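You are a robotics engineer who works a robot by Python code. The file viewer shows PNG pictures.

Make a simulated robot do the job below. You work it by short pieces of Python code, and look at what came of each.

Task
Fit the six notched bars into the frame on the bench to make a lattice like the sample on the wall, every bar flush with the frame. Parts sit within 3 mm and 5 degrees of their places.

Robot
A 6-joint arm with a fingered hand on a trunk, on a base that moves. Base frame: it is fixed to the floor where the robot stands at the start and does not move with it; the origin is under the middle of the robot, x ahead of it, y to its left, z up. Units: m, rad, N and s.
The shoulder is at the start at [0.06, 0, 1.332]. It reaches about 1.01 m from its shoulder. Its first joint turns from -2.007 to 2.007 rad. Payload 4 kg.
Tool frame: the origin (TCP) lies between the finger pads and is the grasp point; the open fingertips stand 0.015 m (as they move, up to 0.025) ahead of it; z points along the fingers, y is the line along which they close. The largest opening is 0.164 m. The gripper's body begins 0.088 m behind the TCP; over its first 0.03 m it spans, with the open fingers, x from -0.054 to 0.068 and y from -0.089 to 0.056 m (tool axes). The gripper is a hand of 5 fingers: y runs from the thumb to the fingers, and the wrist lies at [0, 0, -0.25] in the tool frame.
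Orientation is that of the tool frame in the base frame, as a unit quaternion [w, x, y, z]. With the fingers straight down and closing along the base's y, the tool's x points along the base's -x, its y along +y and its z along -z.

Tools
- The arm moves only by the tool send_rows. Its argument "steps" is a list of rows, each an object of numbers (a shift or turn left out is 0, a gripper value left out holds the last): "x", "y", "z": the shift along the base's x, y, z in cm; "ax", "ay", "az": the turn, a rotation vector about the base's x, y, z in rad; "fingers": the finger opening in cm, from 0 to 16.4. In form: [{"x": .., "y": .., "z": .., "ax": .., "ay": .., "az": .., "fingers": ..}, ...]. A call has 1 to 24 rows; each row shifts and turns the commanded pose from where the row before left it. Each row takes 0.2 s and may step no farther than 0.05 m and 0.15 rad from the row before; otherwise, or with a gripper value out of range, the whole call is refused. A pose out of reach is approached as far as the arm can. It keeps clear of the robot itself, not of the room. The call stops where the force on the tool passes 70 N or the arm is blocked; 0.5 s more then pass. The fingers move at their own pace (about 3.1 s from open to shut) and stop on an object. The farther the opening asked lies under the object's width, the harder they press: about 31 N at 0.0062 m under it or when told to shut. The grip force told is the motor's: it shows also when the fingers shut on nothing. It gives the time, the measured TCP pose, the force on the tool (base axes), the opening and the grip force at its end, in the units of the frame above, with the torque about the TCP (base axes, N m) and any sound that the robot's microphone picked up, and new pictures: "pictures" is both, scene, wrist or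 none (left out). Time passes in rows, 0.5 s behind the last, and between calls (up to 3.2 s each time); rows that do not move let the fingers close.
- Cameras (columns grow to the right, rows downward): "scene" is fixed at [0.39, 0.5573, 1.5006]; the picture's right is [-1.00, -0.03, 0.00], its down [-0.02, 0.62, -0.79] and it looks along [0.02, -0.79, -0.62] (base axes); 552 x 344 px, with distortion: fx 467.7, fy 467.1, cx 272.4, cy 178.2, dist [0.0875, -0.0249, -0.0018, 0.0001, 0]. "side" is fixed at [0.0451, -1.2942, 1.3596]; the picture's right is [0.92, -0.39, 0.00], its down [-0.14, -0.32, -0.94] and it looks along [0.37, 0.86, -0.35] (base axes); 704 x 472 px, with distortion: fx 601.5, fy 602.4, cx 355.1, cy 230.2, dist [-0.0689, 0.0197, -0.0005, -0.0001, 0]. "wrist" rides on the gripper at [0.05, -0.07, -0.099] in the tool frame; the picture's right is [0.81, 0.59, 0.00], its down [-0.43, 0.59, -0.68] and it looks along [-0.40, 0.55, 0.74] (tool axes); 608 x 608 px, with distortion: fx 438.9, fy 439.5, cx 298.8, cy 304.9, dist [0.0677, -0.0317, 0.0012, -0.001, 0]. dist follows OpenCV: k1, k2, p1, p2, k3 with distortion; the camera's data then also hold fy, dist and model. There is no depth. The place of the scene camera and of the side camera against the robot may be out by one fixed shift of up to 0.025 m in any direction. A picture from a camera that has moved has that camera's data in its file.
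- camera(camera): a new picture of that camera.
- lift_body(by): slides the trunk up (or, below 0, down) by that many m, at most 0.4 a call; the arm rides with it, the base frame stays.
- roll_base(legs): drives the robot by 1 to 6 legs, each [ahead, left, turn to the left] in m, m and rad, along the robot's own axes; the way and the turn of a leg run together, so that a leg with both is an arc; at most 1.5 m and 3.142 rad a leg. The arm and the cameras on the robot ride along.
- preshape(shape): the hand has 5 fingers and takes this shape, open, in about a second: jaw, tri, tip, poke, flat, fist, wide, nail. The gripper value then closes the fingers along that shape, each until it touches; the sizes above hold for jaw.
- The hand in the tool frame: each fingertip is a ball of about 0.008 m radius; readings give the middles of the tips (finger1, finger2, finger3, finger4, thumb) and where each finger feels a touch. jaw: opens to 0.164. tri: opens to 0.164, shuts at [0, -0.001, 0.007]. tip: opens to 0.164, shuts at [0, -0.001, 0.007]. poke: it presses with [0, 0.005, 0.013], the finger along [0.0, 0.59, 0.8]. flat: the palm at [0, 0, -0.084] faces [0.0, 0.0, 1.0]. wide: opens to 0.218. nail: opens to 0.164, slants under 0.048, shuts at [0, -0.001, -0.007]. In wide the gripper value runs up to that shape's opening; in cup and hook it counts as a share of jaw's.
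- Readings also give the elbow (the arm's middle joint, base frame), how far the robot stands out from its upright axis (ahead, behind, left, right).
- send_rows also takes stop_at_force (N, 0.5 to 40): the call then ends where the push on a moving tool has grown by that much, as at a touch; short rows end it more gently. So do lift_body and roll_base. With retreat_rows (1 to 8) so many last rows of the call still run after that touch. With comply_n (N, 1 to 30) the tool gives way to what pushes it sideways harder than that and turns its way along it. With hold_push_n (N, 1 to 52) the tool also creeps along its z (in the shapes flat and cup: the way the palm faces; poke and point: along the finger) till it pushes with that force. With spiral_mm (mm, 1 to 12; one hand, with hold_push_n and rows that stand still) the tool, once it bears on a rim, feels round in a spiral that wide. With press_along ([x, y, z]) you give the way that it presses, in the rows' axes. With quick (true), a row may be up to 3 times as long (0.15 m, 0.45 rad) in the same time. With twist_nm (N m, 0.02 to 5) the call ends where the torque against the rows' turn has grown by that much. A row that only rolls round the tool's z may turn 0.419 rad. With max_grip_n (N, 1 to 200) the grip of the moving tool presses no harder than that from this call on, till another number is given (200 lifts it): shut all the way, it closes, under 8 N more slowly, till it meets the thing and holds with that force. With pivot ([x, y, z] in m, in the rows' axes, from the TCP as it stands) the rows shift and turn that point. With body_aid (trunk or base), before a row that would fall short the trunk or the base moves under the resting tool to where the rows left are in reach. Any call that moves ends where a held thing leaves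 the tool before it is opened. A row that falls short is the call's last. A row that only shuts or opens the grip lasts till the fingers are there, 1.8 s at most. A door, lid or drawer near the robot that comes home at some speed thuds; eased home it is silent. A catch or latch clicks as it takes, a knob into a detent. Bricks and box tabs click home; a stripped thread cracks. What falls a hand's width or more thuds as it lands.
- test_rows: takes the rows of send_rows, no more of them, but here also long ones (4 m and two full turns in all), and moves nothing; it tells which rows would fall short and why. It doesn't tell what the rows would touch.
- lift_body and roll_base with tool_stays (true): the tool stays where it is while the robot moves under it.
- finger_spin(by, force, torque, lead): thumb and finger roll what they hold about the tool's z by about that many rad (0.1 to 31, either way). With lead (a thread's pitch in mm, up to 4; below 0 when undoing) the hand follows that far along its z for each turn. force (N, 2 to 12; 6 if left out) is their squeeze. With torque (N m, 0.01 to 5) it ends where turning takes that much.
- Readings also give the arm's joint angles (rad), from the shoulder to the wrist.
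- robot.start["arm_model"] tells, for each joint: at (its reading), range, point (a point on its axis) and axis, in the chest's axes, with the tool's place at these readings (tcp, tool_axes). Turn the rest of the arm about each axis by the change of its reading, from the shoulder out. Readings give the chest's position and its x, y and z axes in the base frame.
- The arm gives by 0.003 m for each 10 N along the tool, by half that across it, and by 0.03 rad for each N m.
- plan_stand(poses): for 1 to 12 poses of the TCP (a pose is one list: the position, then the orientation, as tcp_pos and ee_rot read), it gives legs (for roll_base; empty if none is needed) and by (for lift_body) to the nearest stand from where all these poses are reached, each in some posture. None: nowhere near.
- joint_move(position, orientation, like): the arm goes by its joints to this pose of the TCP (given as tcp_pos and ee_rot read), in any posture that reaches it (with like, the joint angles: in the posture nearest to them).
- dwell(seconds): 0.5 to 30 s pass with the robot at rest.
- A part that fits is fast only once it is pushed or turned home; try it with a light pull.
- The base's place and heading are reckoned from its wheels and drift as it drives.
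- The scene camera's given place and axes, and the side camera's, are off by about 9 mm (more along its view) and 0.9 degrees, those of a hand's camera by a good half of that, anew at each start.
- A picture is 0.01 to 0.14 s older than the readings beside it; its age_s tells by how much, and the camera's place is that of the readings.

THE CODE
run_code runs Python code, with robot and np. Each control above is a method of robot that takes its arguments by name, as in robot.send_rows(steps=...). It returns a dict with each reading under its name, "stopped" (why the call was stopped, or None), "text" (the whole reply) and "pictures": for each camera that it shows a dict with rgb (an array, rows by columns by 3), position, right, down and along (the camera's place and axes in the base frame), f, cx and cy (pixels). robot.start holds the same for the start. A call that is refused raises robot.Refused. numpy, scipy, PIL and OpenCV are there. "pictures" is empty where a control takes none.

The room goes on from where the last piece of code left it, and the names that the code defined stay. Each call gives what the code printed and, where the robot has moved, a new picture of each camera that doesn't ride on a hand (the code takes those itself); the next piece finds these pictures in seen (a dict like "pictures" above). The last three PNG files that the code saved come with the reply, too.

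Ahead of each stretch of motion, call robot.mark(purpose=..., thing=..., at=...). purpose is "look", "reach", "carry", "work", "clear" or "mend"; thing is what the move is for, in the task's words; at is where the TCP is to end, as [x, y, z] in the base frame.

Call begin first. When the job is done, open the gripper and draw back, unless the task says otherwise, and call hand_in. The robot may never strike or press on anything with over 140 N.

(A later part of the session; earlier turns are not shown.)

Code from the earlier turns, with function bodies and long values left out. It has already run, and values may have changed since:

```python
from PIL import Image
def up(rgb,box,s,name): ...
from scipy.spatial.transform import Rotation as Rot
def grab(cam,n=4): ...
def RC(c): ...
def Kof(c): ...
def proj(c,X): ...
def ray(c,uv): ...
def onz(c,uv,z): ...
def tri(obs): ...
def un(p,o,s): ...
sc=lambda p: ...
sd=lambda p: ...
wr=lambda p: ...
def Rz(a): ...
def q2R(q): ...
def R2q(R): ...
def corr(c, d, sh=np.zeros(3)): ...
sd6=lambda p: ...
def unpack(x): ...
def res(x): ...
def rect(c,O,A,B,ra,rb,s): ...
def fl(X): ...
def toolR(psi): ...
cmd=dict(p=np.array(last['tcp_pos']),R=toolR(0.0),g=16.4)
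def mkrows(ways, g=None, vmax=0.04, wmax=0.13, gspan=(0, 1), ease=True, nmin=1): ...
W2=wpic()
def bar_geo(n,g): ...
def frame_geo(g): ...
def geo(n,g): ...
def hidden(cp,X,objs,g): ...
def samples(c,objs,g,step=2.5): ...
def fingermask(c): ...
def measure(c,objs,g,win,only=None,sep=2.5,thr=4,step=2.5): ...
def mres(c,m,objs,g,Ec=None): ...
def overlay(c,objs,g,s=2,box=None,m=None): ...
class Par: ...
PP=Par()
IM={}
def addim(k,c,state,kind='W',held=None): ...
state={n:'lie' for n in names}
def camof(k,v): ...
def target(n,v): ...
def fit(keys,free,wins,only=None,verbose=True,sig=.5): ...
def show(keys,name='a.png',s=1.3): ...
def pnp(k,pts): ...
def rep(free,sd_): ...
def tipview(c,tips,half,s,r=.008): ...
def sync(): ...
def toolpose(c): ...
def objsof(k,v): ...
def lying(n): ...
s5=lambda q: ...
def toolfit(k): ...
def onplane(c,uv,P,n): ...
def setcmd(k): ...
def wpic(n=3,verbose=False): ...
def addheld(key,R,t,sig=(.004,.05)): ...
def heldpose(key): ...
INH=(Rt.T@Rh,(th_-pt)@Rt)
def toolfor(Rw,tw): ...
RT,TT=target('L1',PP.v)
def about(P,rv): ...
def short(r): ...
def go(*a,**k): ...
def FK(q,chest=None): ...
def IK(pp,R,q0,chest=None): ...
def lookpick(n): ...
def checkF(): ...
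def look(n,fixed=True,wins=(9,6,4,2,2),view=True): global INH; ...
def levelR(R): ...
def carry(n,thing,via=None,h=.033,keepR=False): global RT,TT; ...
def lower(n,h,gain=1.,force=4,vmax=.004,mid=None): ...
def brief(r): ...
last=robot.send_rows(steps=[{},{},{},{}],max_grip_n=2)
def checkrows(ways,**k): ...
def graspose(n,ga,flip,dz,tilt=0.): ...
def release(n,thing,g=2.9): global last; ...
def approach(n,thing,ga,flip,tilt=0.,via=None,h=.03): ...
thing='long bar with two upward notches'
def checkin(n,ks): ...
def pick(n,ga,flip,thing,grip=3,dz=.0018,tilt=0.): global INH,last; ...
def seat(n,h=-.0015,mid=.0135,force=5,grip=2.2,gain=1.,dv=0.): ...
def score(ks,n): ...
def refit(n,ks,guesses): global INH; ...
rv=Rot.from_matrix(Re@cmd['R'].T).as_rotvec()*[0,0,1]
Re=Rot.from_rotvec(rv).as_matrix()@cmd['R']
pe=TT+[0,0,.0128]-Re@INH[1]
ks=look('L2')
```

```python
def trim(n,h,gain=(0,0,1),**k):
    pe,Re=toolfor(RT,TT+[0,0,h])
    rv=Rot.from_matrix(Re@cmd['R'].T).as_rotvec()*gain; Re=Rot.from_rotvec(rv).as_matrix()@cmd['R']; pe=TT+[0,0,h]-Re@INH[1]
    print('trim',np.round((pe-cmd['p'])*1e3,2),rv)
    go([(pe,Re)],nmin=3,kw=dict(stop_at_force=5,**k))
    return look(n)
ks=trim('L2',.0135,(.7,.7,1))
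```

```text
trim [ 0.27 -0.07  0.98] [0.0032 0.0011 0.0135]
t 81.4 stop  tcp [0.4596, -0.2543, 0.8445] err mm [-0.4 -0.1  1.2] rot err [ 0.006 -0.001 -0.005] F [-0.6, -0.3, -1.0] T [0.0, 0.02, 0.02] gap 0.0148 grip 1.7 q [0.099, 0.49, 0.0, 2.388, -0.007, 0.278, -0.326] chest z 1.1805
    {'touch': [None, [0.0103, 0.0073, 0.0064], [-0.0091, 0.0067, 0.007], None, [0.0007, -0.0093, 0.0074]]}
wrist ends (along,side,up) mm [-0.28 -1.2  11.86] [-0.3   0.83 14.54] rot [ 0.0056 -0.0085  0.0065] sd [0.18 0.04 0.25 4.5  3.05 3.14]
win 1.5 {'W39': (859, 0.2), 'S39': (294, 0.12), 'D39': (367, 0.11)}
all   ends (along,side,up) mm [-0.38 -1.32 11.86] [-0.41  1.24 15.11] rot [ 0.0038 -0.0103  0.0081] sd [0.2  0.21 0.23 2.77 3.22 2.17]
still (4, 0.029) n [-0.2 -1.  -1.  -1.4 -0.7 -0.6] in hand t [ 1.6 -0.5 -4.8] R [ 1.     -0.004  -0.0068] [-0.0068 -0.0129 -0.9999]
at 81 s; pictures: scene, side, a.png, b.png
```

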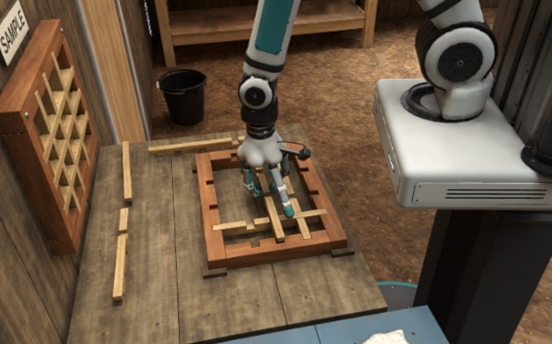

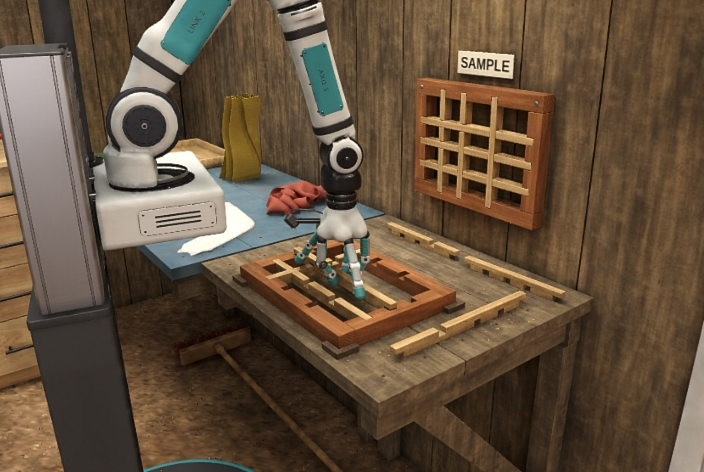

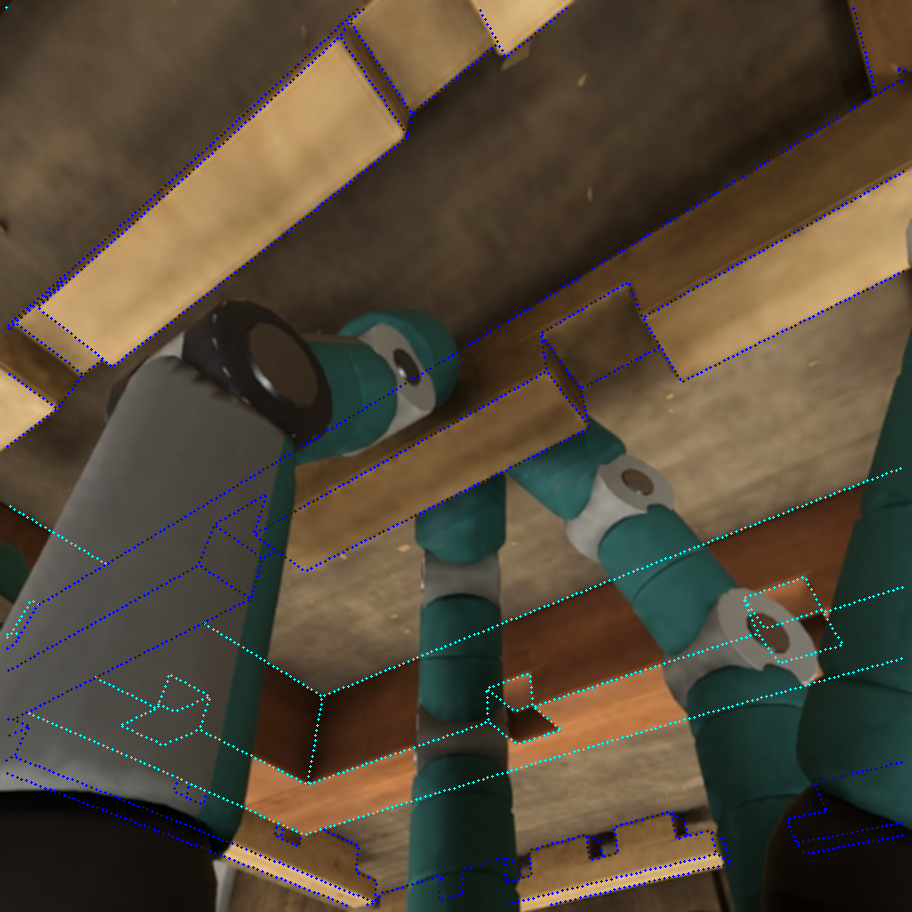

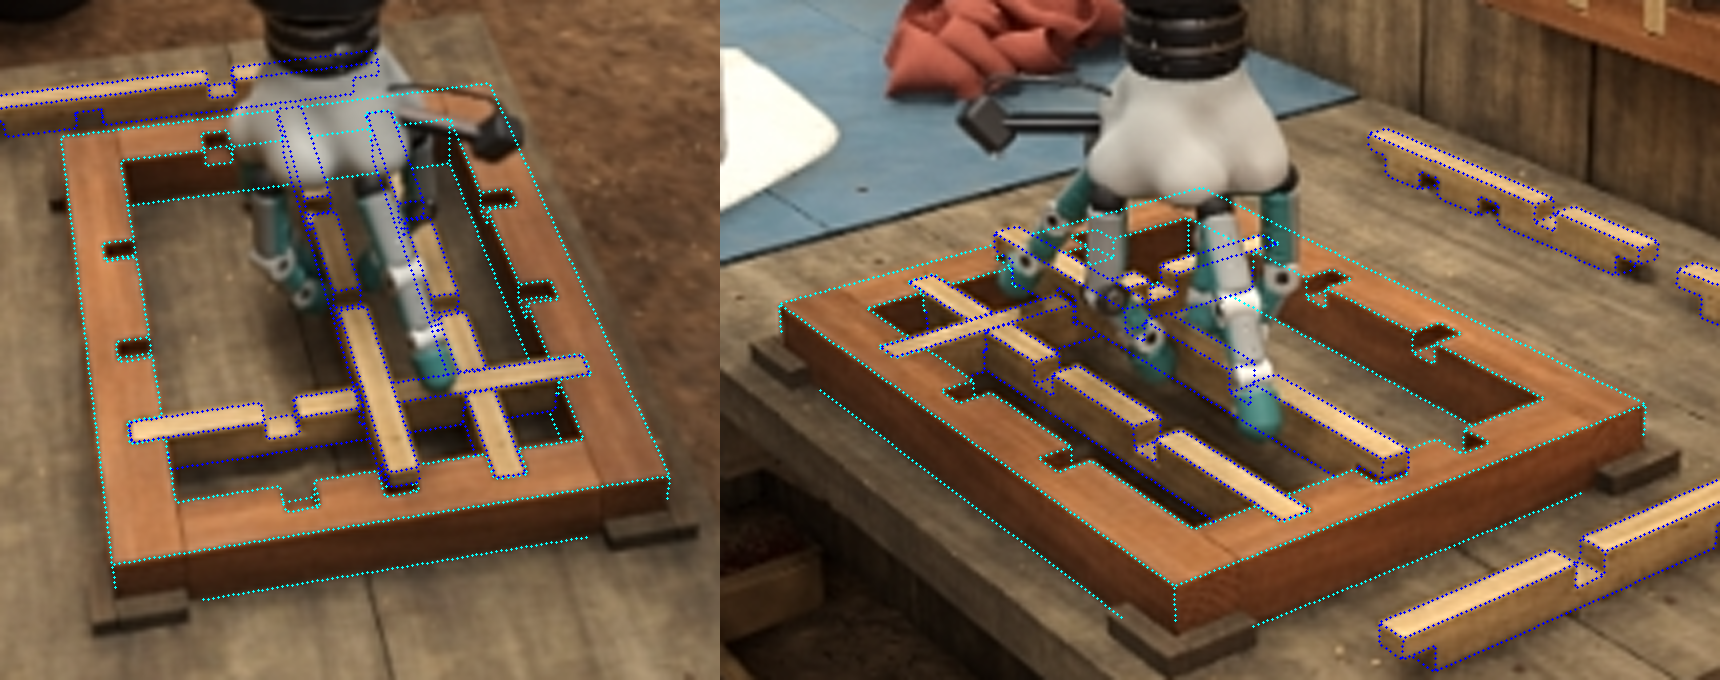

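```python
p1=cmd['p']+RT[:,0]*.0004; R1=Rz(-.0072)@cmd['R']
go([(p1,R1)],nmin=3,extra=[{},{'z':-.1},{'z':-.1}],kw=dict(stop_at_force=5,max_grip_n=2.8))
ks=look('L2')
```

```text
t 83.0 stop  tcp [0.4608, -0.2539, 0.8415] err mm [ 1.2  0.3 -1.9] rot err [ 0.    -0.001  0.005] F [0.3, 0.5, -0.1] T [0.01, 0.02, 0.06] gap 0.0143 grip 2.8 q [0.099, 0.499, 0.0, 2.384, -0.007, 0.274, -0.325] chest z 1.1805
    {'touch': [None, [0.009, 0.0068, 0.0066], [-0.0097, 0.005, 0.0075], None, [-0.0001, -0.0096, 0.007]]}
wrist ends (along,side,up) mm [-0.27  0.71 10.16] [-0.29 -2.22 12.  ] rot [ 0.0211 -0.0059 -0.0092] sd [0.12 0.04 0.17 3.05 2.84 2.08]
win 1.5 {'W40': (842, 0.19), 'S40': (293, 0.12), 'D40': (366, 0.1)}
all   ends (along,side,up) mm [-0.29  0.51  9.99] [-0.3  -1.78 12.57] rot [ 0.0194 -0.0082 -0.0072] sd [0.24 0.21 0.22 2.58 3.03 2.  ]
still (4, 0.032) n [-0.3 -0.1 -0.5 -1.1 -1.1  2.2] in hand t [ 1.4 -0.6 -4.8] R [ 0.9999  0.0105 -0.0048] [-0.0048  0.0018 -1.    ]
at 83 s; pictures: scene, side, a.png, b.png
```

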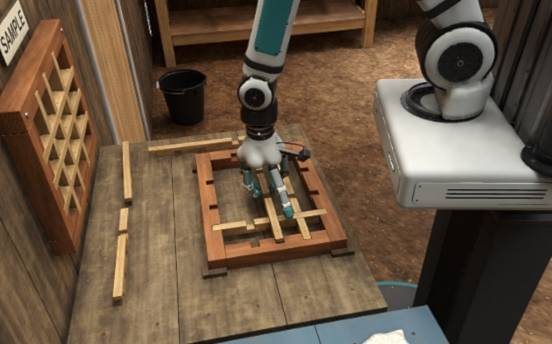

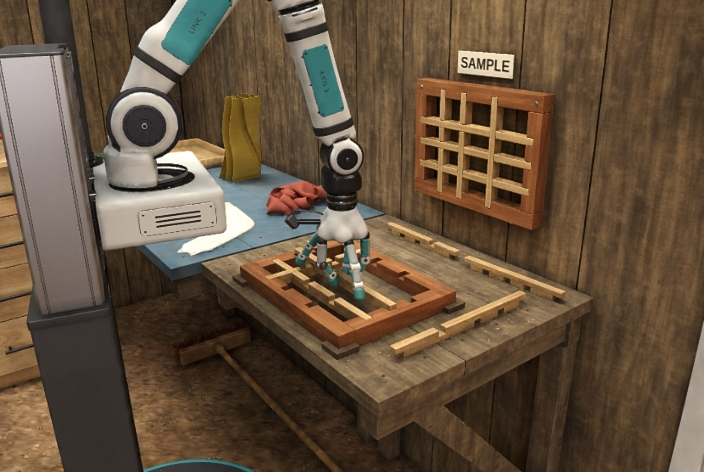

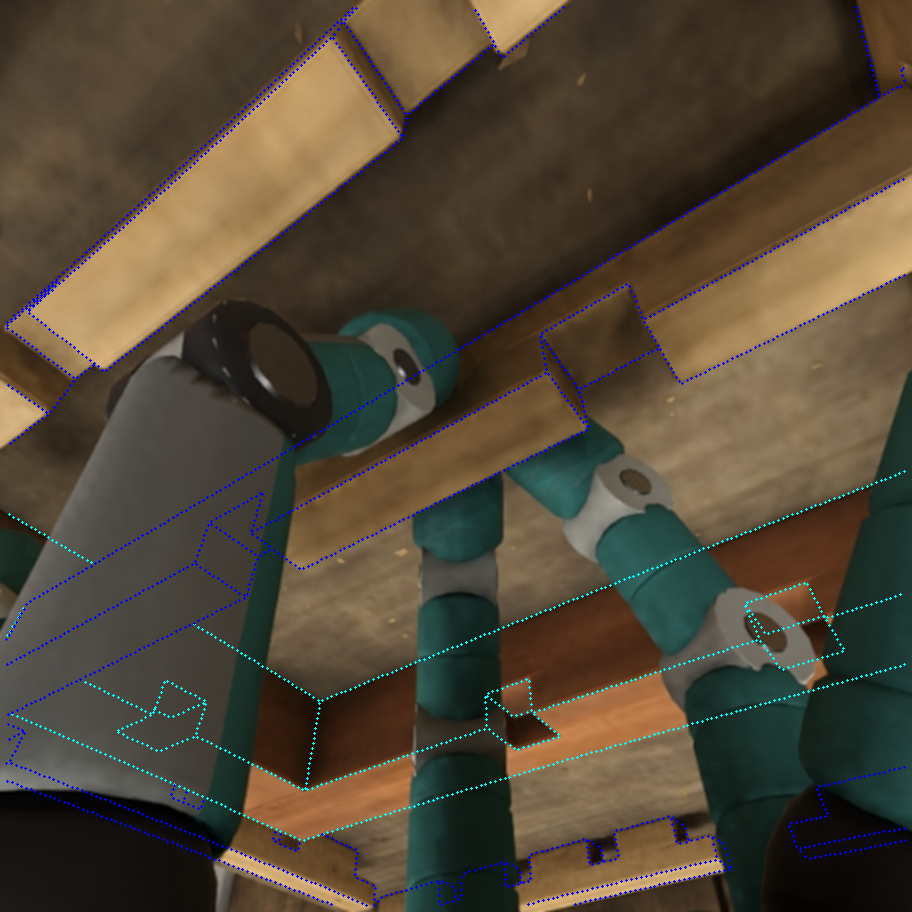

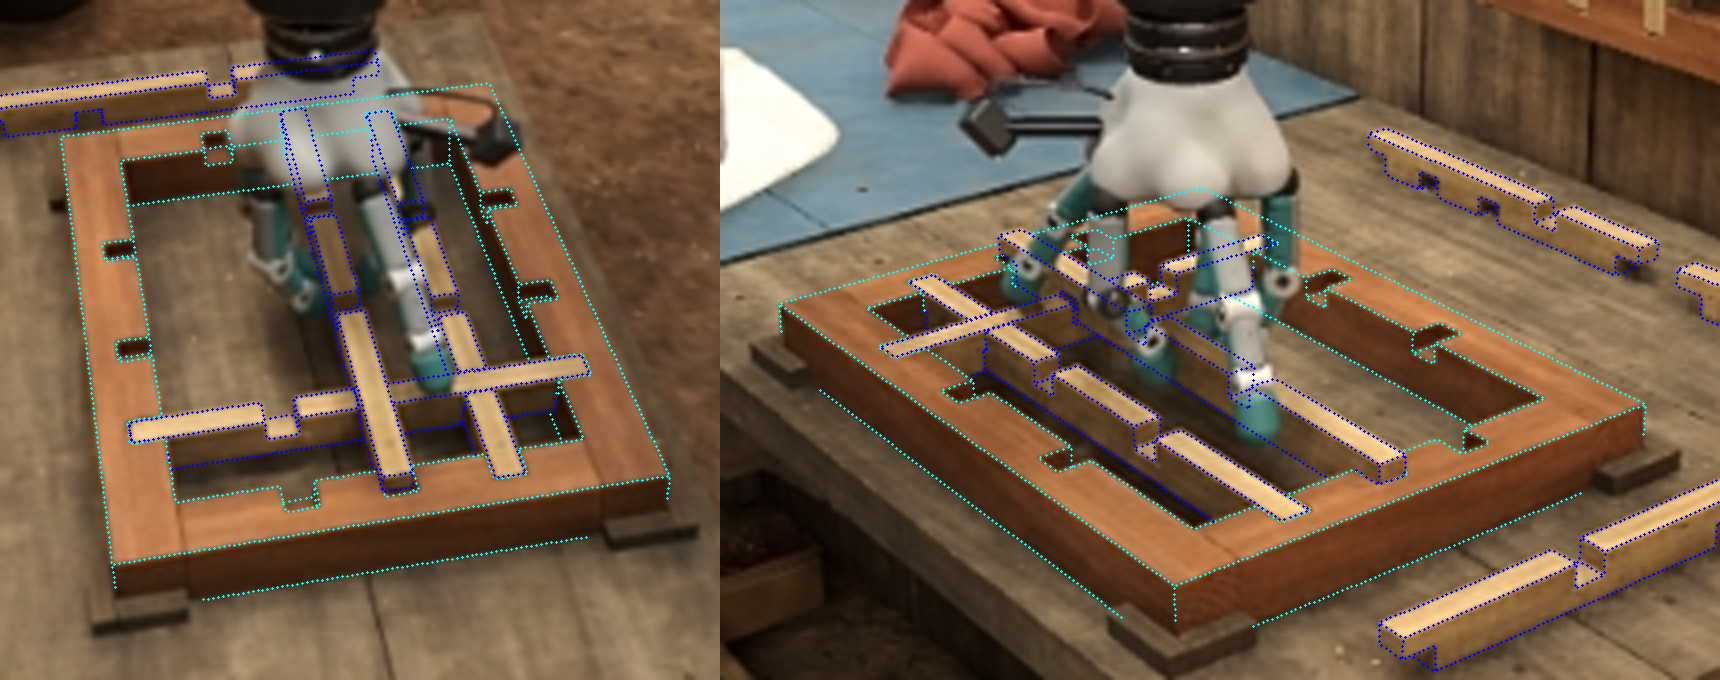

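```python
p1=cmd['p']+RT[:,1]*.00095+RT[:,0]*.0002+[0,0,-.0003]
go([(p1,cmd['R'])],nmin=3,extra=[{},{'z':-.1},{'z':-.12}],kw=dict(stop_at_force=5,max_grip_n=2.5))
ks=look('L2')
```

```text
t 84.4 stop  tcp [0.4593, -0.2546, 0.839] err mm [ 0.  -0.4 -2. ] rot err [ 0.    -0.002 -0.001] F [2.0, 0.0, 0.3] T [0.06, -0.01, 0.01] gap 0.0154 grip 2.6 q [0.098, 0.503, 0.0, 2.388, -0.007, 0.267, -0.325] chest z 1.1805
    {'touch': [[0.1031, -0.0341, 0.0043], [0.011, 0.0069, 0.0063], [-0.0086, 0.0069, 0.0071], None, [-0.0005, -0.0088, 0.0059]]}
wrist ends (along,side,up) mm [0.61 1.01 8.05] [ 0.59 -0.09 11.22] rot [ 0.0037 -0.01   -0.0035] sd [0.13 0.04 0.18 3.26 2.76 2.2 ]
win 1.5 {'W41': (834, 0.2), 'S41': (290, 0.11), 'D41': (370, 0.11)}
all   ends (along,side,up) mm [0.46 0.75 7.83] [ 0.43  0.37 11.8 ] rot [ 0.0023 -0.0125 -0.0012] sd [0.24 0.21 0.24 2.69 3.08 2.15]
still (4, 0.035) n [-1.3  0.5 -0.9 -2.8  0.5  0.6] in hand t [ 1.6 -0.3 -5.2] R [ 0.9999  0.0043 -0.0094] [-0.0093 -0.015  -0.9998]
at 84 s; pictures: scene, side, a.png, b.png
```

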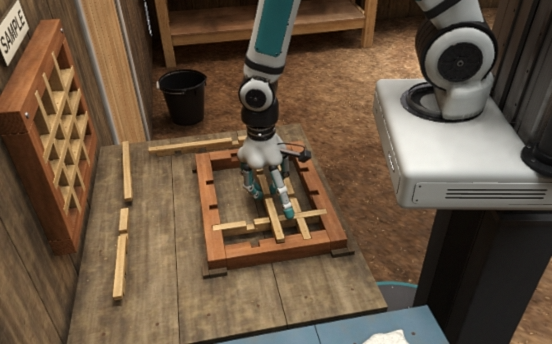

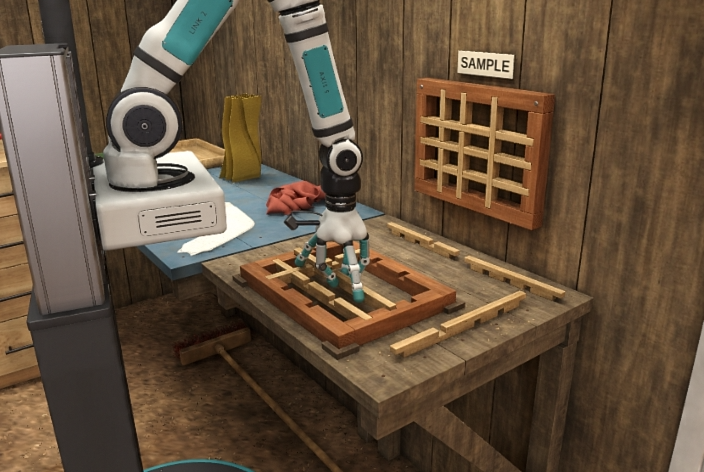

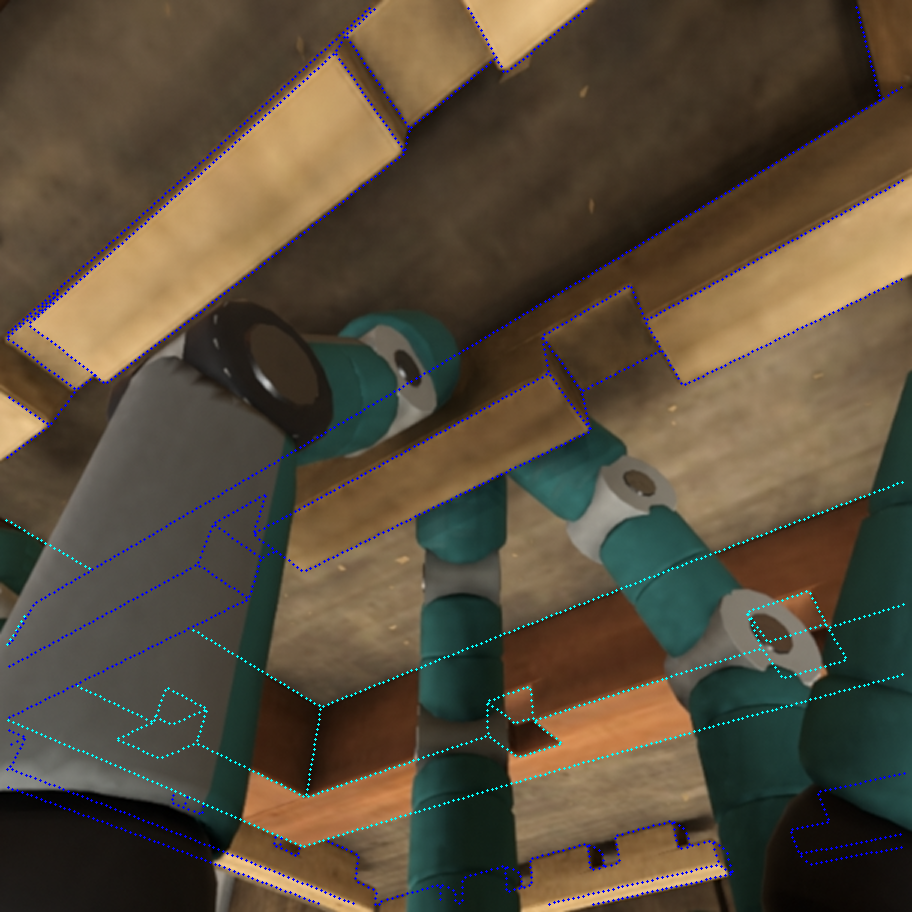

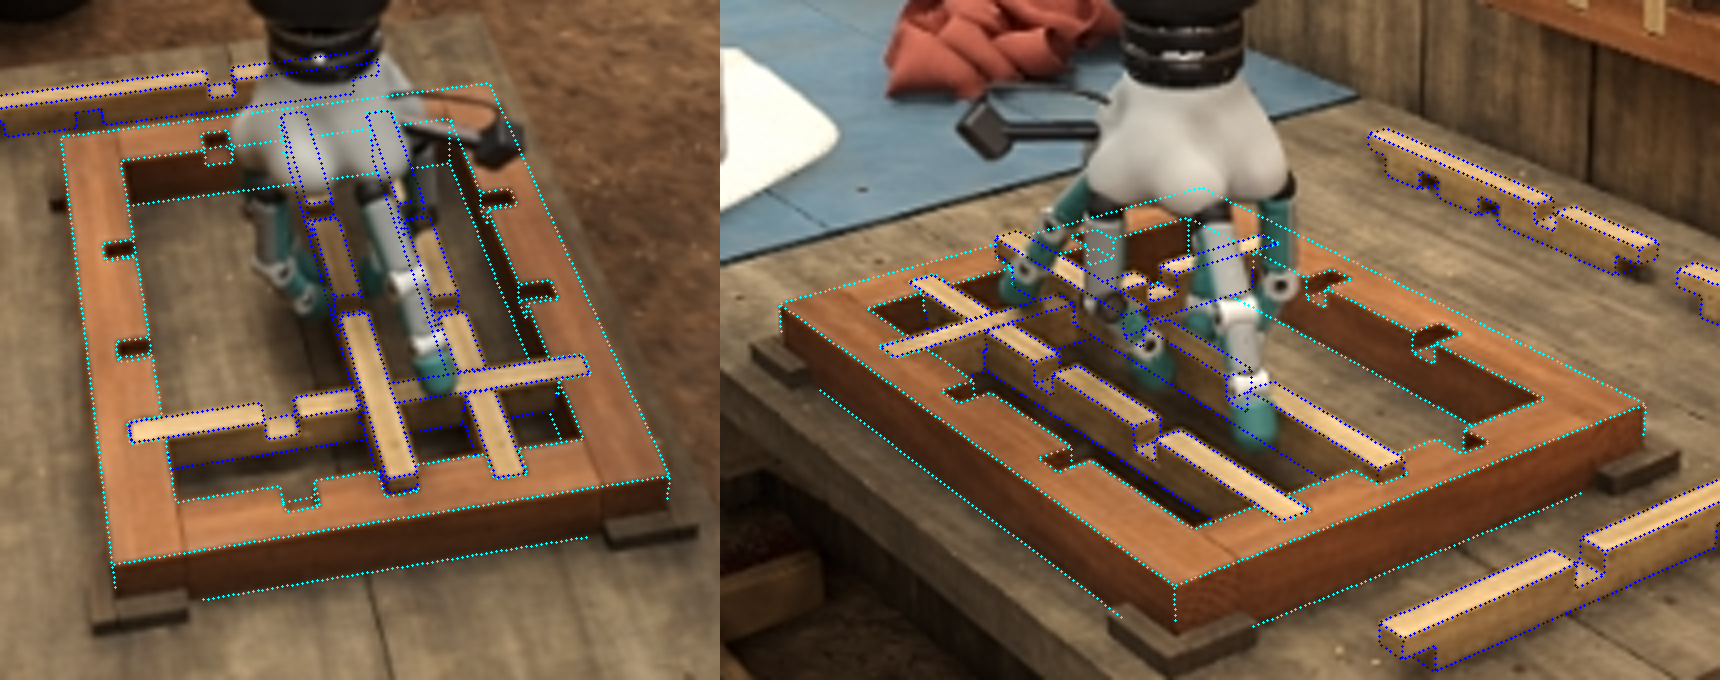

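```python
p1=cmd['p']-RT[:,1]*.0009-RT[:,0]*.0003
go([(p1,cmd['R'])],nmin=3,extra=[{},{'z':-.1},{'z':-.1}],kw=dict(stop_at_force=5,max_grip_n=1.2)); print(last['fingertips'])
ks=look('L2')
```

```text
t 86.0 stop  tcp [0.4612, -0.254, 0.8378] err mm [ 1.6  0.1 -1.7] rot err [ 0.    -0.002 -0.001] F [-1.0, 0.1, -1.6] T [0.04, -0.02, 0.01] gap 0.0144 grip 1.1 q [0.098, 0.511, 0.0, 2.381, -0.005, 0.264, -0.326] chest z 1.1805
    {'touch': [None, [0.0093, 0.0059, 0.007], [-0.0096, 0.0057, 0.0063], None, [0.0007, -0.01, 0.0069]]}
[[0.109, -0.0346, -0.0064], [0.0095, 0.0134, 0.0068], [-0.0097, 0.0123, 0.007], [-0.1092, -0.0349, -0.007], [-0.0002, -0.0166, 0.0076]]
wrist ends (along,side,up) mm [-0.1   0.29  2.96] [-0.19 -0.7  10.05] rot [ 0.0019 -0.0224 -0.0031] sd [0.13 0.04 0.18 3.21 2.73 2.19]
win 1.5 {'W42': (834, 0.2), 'S42': (293, 0.12), 'D42': (366, 0.1)}
all   ends (along,side,up) mm [-0.12  0.03  2.8 ] [-0.21 -0.27 10.6 ] rot [ 0.     -0.0247 -0.0009] sd [0.27 0.21 0.24 2.67 2.95 2.14]
still (4, 0.046) n [ 0.2 -0.1 -1.3 -2.5 -1.5  1.2] in hand t [ 1.3 -0.8 -4.4] R [ 0.9998  0.004  -0.0205] [-0.0204 -0.0171 -0.9996]
at 86 s; pictures: scene, side, a.png, b.png
```

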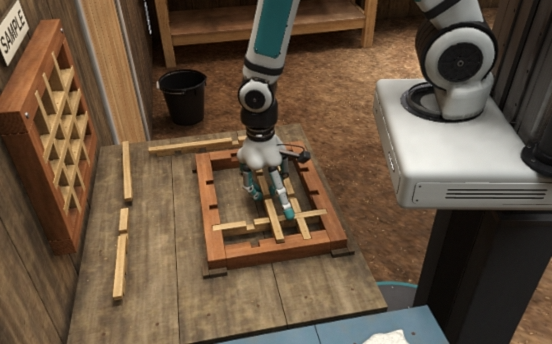

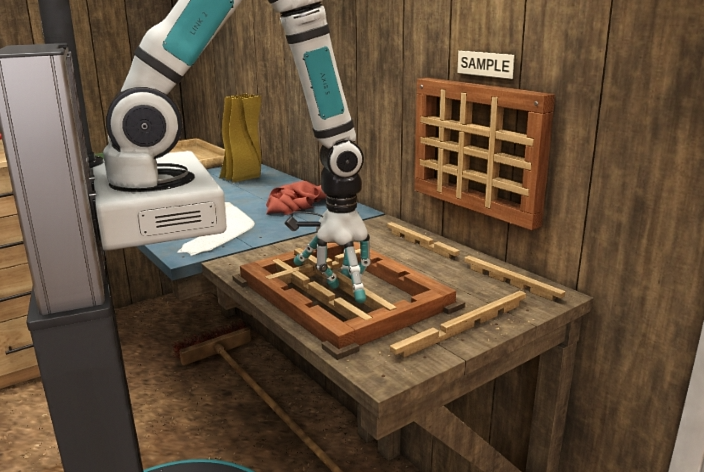

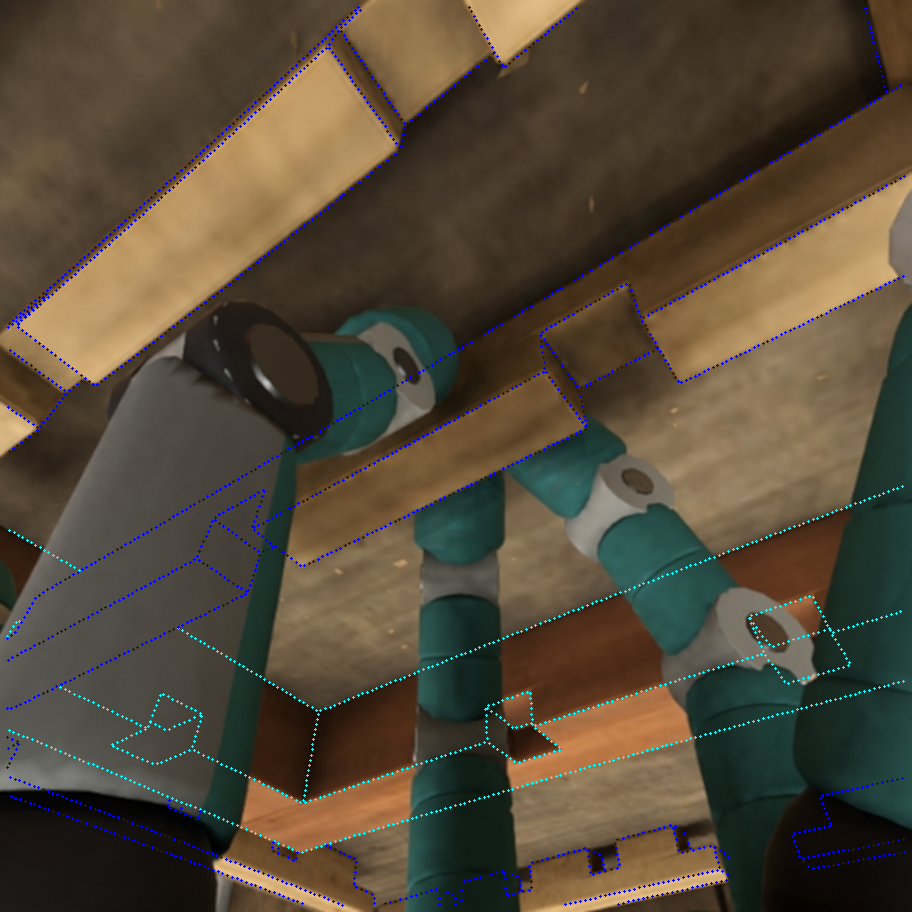

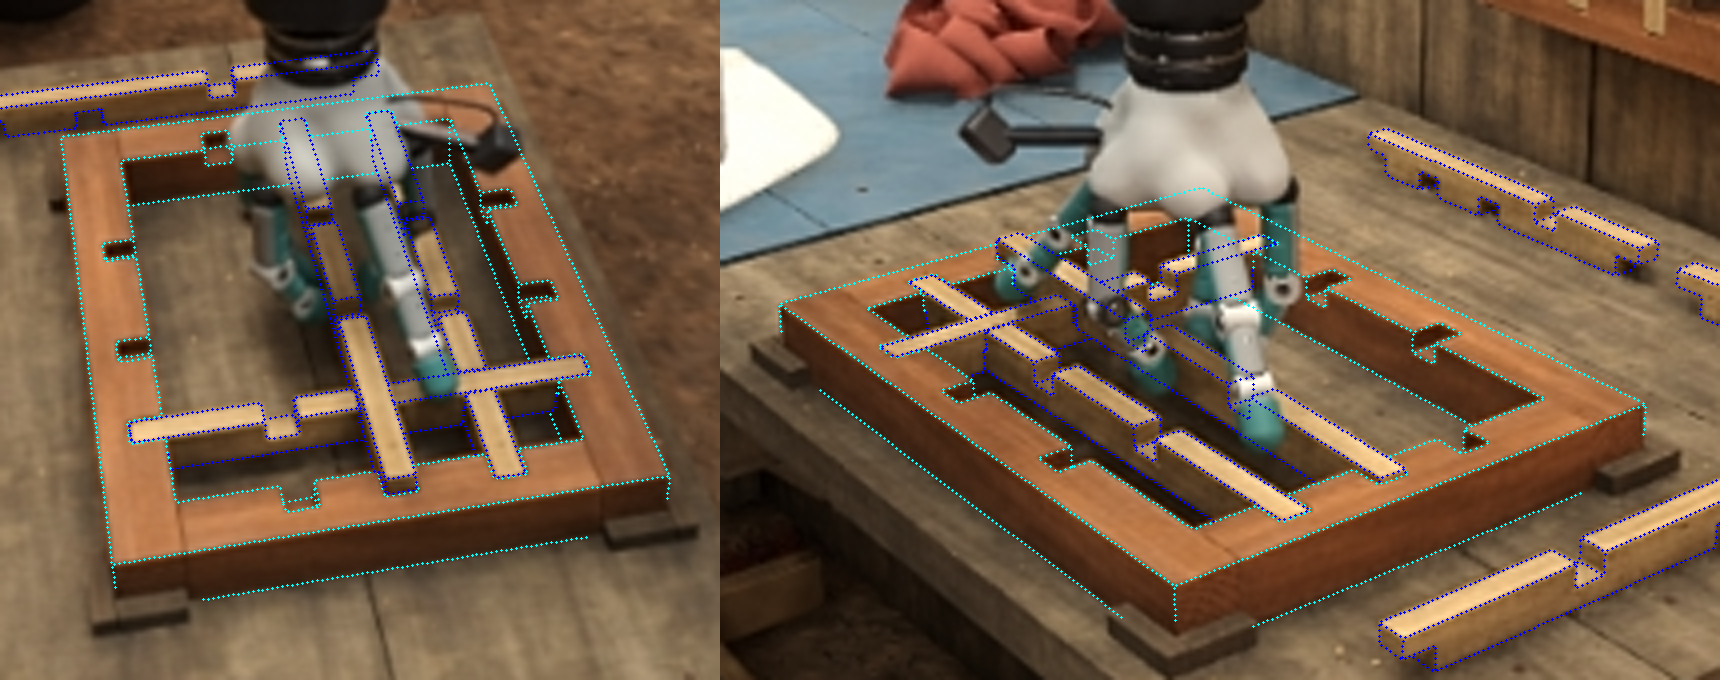

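```python
go([(cmd['p']+[0,0,-.0025],cmd['R'])],nmin=2,kw=dict(stop_at_force=5))
robot.mark(purpose='clear',thing=thing,at=[float(x) for x in cmd['p']+[0,0,.03]])
last=robot.send_rows(steps=[{'fingers':2.9}]); cmd['g']=2.9; brief(last)
ks=look('L2',view=False); refit('L2',ks,[(0,0),(0,.005),(0,.009)])
```

```text
t 86.9 stop  tcp [0.4606, -0.2529, 0.8353] err mm [0.7 1.1 0.7] rot err [-0.001 -0.002 -0.001] F [0.4, -1.1, -0.9] T [0.0, 0.01, -0.01] gap 0.0144 grip 1.2 q [0.098, 0.522, 0.0, 2.379, -0.007, 0.257, -0.323] chest z 1.1805
    {'touch': [None, [0.0102, 0.006, 0.0074], [-0.0093, 0.0062, 0.0065], None, [0.0003, -0.0104, 0.0068]]}
t 88.2 stop  tcp [0.4606, -0.2528, 0.8356] err mm [0.7 1.2 1. ] rot err [-0.001 -0.002 -0.001] F [0.1, -0.6, 0.7] T [0.02, 0.0, 0.03] gap 0.0287 grip 0.0 q [0.096, 0.52, 0.0, 2.379, -0.007, 0.257, -0.323] chest z 1.1805
    {'mean force': [-0.24, -0.13, -0.03]}
wrist ends (along,side,up) mm [ 0.1  -0.26 -0.28] [ 0.1  -0.29 -0.26] rot [ 0.0047 -0.0001 -0.0001] sd [0.1  0.04 0.15 2.33 2.5  1.36]
win 1.5 {'W43': (908, 0.16), 'S43': (291, 0.12), 'D43': (365, 0.11)}
all   ends (along,side,up) mm [ 0.11 -0.2  -0.11] [ 0.11 -0.03  0.04] rot [ 0.0047 -0.0005  0.0005] sd [0.23 0.21 0.23 2.03 2.88 1.7 ]
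still (4, 0.035) n [ 0.1  0.7 -1.7 -2.6 -1.2  3.5] in hand t [ 1.3 -1.  -0.3] R [1.    0.004 0.003] [ 0.0031 -0.0137 -0.9999]
(0, 0) 466.6
(0, 0.005) 462.8
(0, 0.009) 464.2
ends (along,side,up) mm [ 0.07 -0.26 -0.18] [ 0.07 -0.08 -0.06] rot [ 0.0045 -0.0004  0.0006]
in hand [ 1.3 -0.9 -0.2] [1.     0.004  0.0031] [ 0.0031 -0.0136 -0.9999]
at 88 s; pictures: scene, side, a.png, b.png
```

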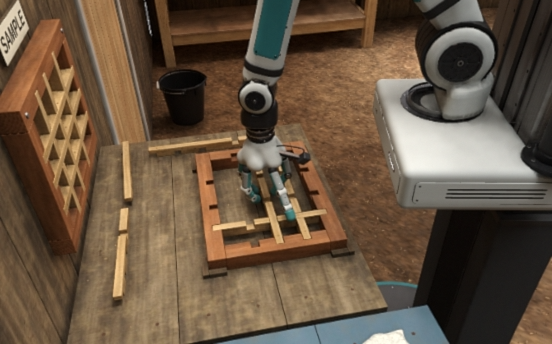

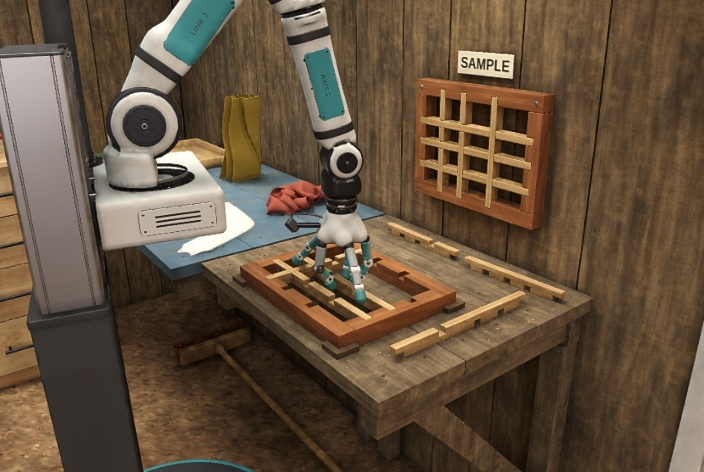

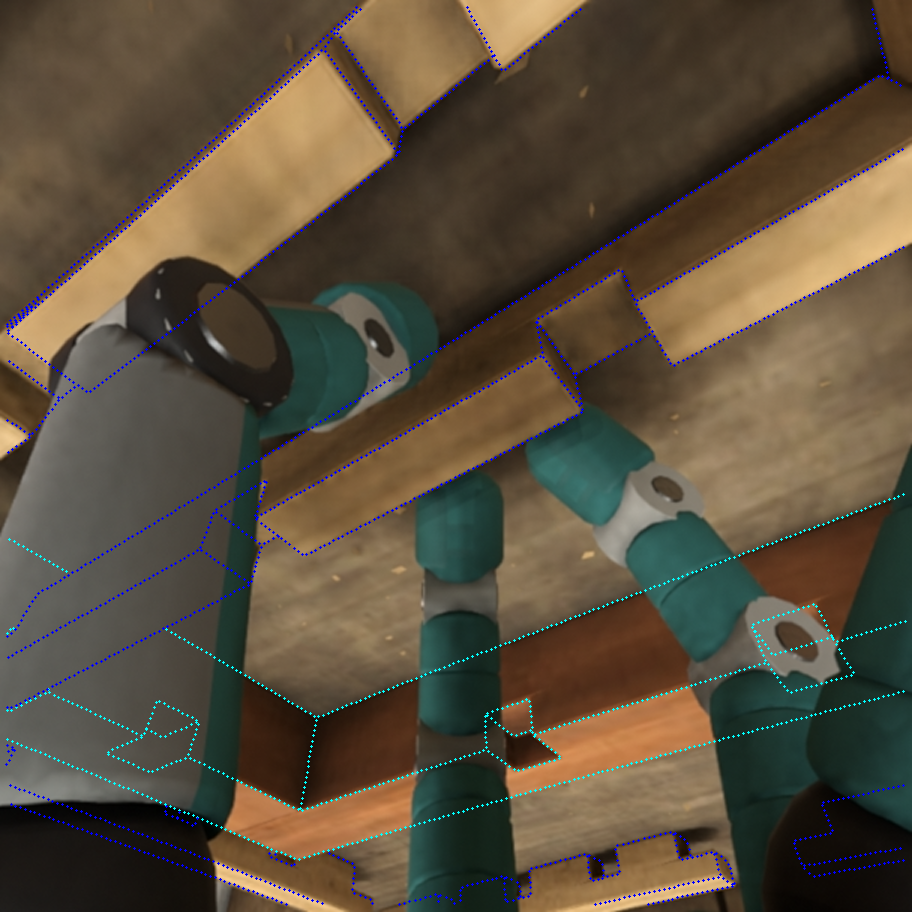

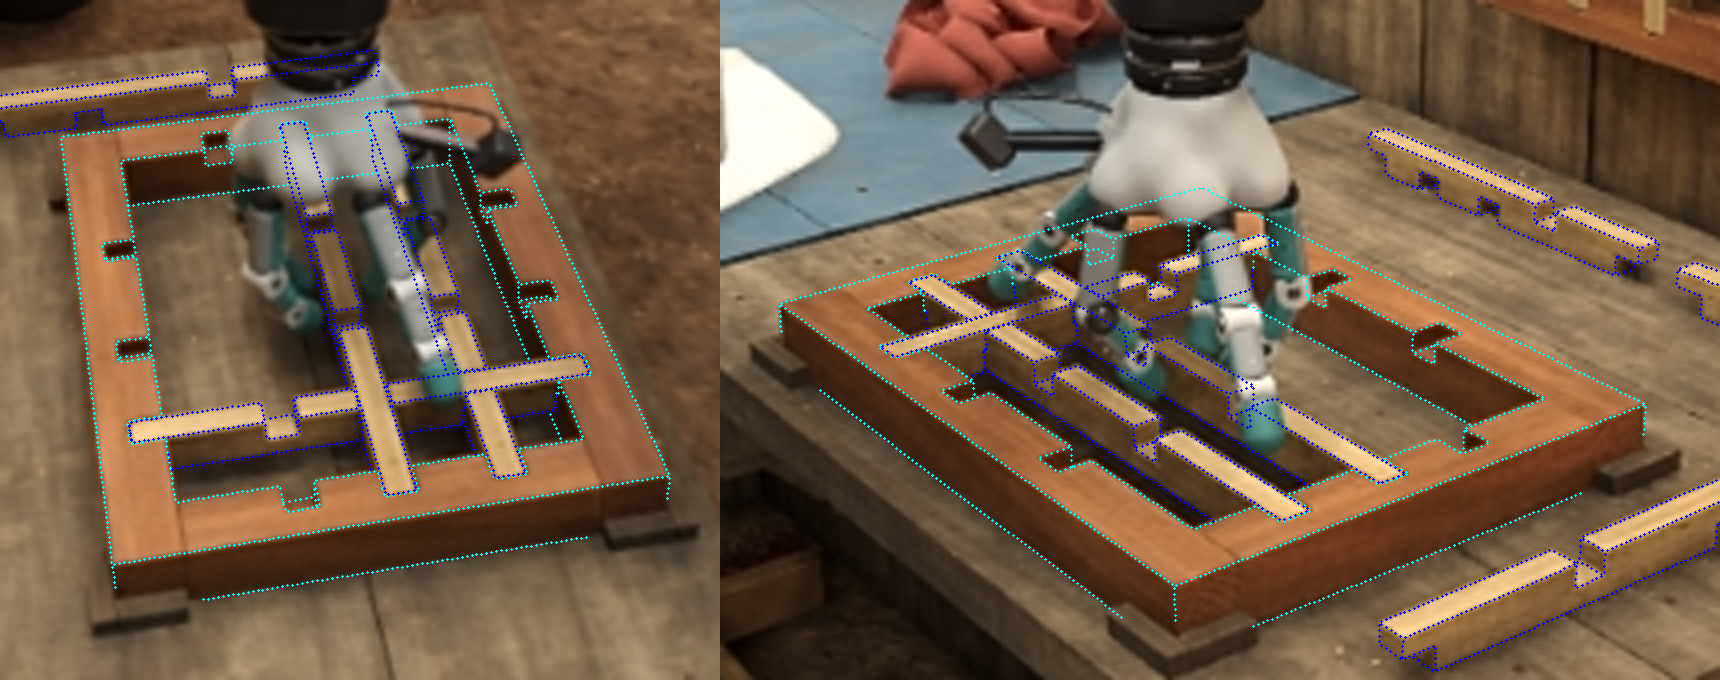

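```python
state['L2']='in'
RF=Rz(PP.v['F'][3]); fl=lambda X:(X-PP.v['F'][:3])@RF
cS=camof('S0',PP.v); cD=camof('D0',PP.v)
for n,o in dict(tl=[(cS,un((82,445),(0,0),4)),(cD,un((87,195),(400,40),5))],bl=[(cS,un((305,1010),(0,0),4)),(cD,un((73,752),(400,40),5))],bl2=[(cS,un((305,1010),(0,0),4)),(cD,un((73,752),(400,40),5)),(camof('W0',PP.v),wr((376,1060)))],br=[(cD,un((660,948),(400,40),5)),(camof('W2',PP.v),(411,533))]).items():
    X,e=tri(o); print(n,fl(X),e)
for n in('S2','S3','L3'): Rb,tb=lying(n); print(n,fl(tb),np.degrees(PP.v[n][2]-PP.v['F'][3]))
up(W2['rgb'],(380,460,560,608),5,'a.png')
```

```text
tl [0.3571 0.1824 0.3525] [array([-0.5, -0.6]), array([-0.2,  0.4])]
bl [0.3581 0.1837 0.0746] [array([-0.1, -0. ]), array([-0.,  0.])]
bl2 [0.3598 0.1868 0.0824] [array([-2.6, -1.7]), array([-0.3, -3.3]), array([ 2.5, -8.7])]
br [ 0.3588 -0.187   0.0902] [array([ 1.5, -6. ]), array([ -4.1, -14.2])]
S2 [ 0.3064  0.0989 -0.0119] 269.99215359498925
S3 [ 0.309  -0.1807 -0.0119] 274.00496422380616
L3 [ 0.0898 -0.2517 -0.0119] 0.035053884784503504
at 88 s; pictures: a.png
```

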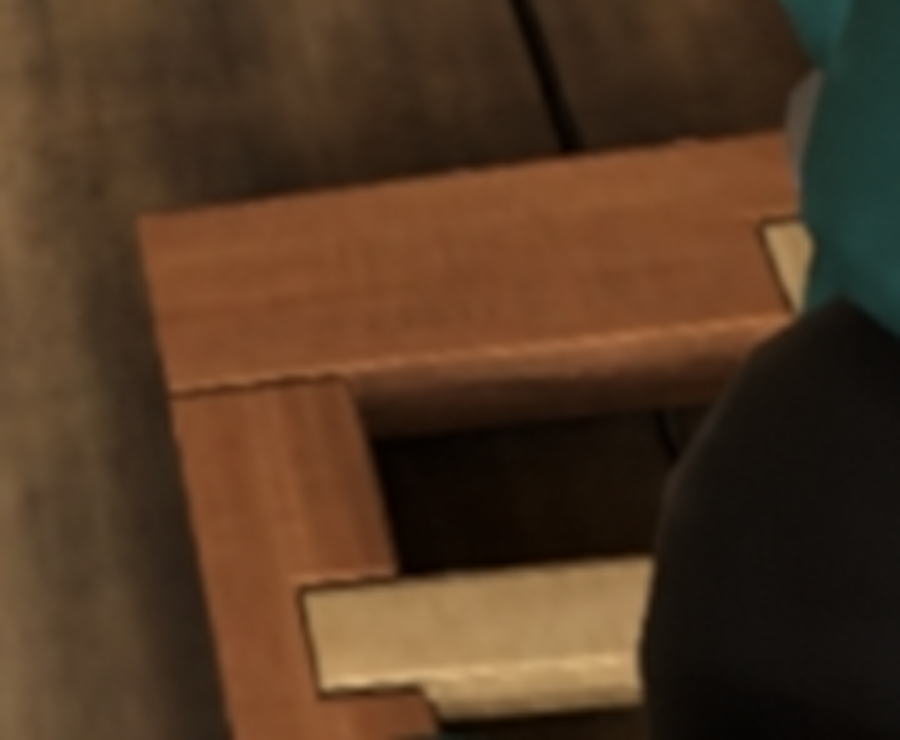

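```python
pg,Rg=graspose('S2',.020,False,.002,-.17); print(fl(pg),(Rg.T@RF).T)
go([(cmd['p']+[0,0,.03],cmd['R'])],vmax=.015,ease=False)
thing='short bar with two downward notches'
robot.mark(purpose='reach',thing=thing,at=[float(x) for x in pg])
U=RF[:,0]
ways=[(pg-U*.10+[-0.0,-.03,.06],Rg),(pg-U*.025+[0,0,.04],Rg),(pg-U*.003+[0,0,.024],Rg)]
checkrows(ways); go(ways)
k=lookpick('S2')
```

```text
[ 0.3072  0.0789 -0.0097] [[ 0.0001  0.9856  0.1692]
 [ 1.     -0.0001 -0.    ]
 [-0.      0.1692 -0.9856]]
t 89.2 stop  tcp [0.4597, -0.2525, 0.8649] err mm [-0.4  1.3  0.5] rot err [ 0.    -0.003 -0.002] F [-0.4, 0.0, 0.3] T [-0.01, -0.01, 0.0] gap 0.0285 grip 0.2 q [0.096, 0.422, 0.0, 2.403, -0.007, 0.332, -0.323] chest z 1.1805
10 every row is in reach
t 91.7 stop  tcp [0.7425, -0.1054, 0.8482] err mm [ 0.1 -0.6 -0.9] rot err [-0.003 -0.003 -0.01 ] F [-0.5, -0.7, 0.0] T [-0.01, 0.0, 0.0] gap 0.0285 grip 0.1 q [-0.18, 0.873, 0.0, 1.564, 0.01, 0.531, -0.051] chest z 1.1806
win 3 {'W44': (535, 0.27)}
win 2 {'W44': (528, 0.26)}
still (4, 0.045) n [ 0.   0.1 -0.1 -0.1 -0.2 -0.4] S2 [ 0.742  -0.0852  4.9452] was [ 0.74   -0.0848  4.944 ]
tips in bar frame [[-91.7 -40.9  28.5]
 [  6.6  16.7  21.3]
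 [ 33.8  16.2  21.1]
 [134.  -42.5  29.4]
 [ 20.  -24.1  14.1]]
at 92 s; pictures: scene, side, a.png
```

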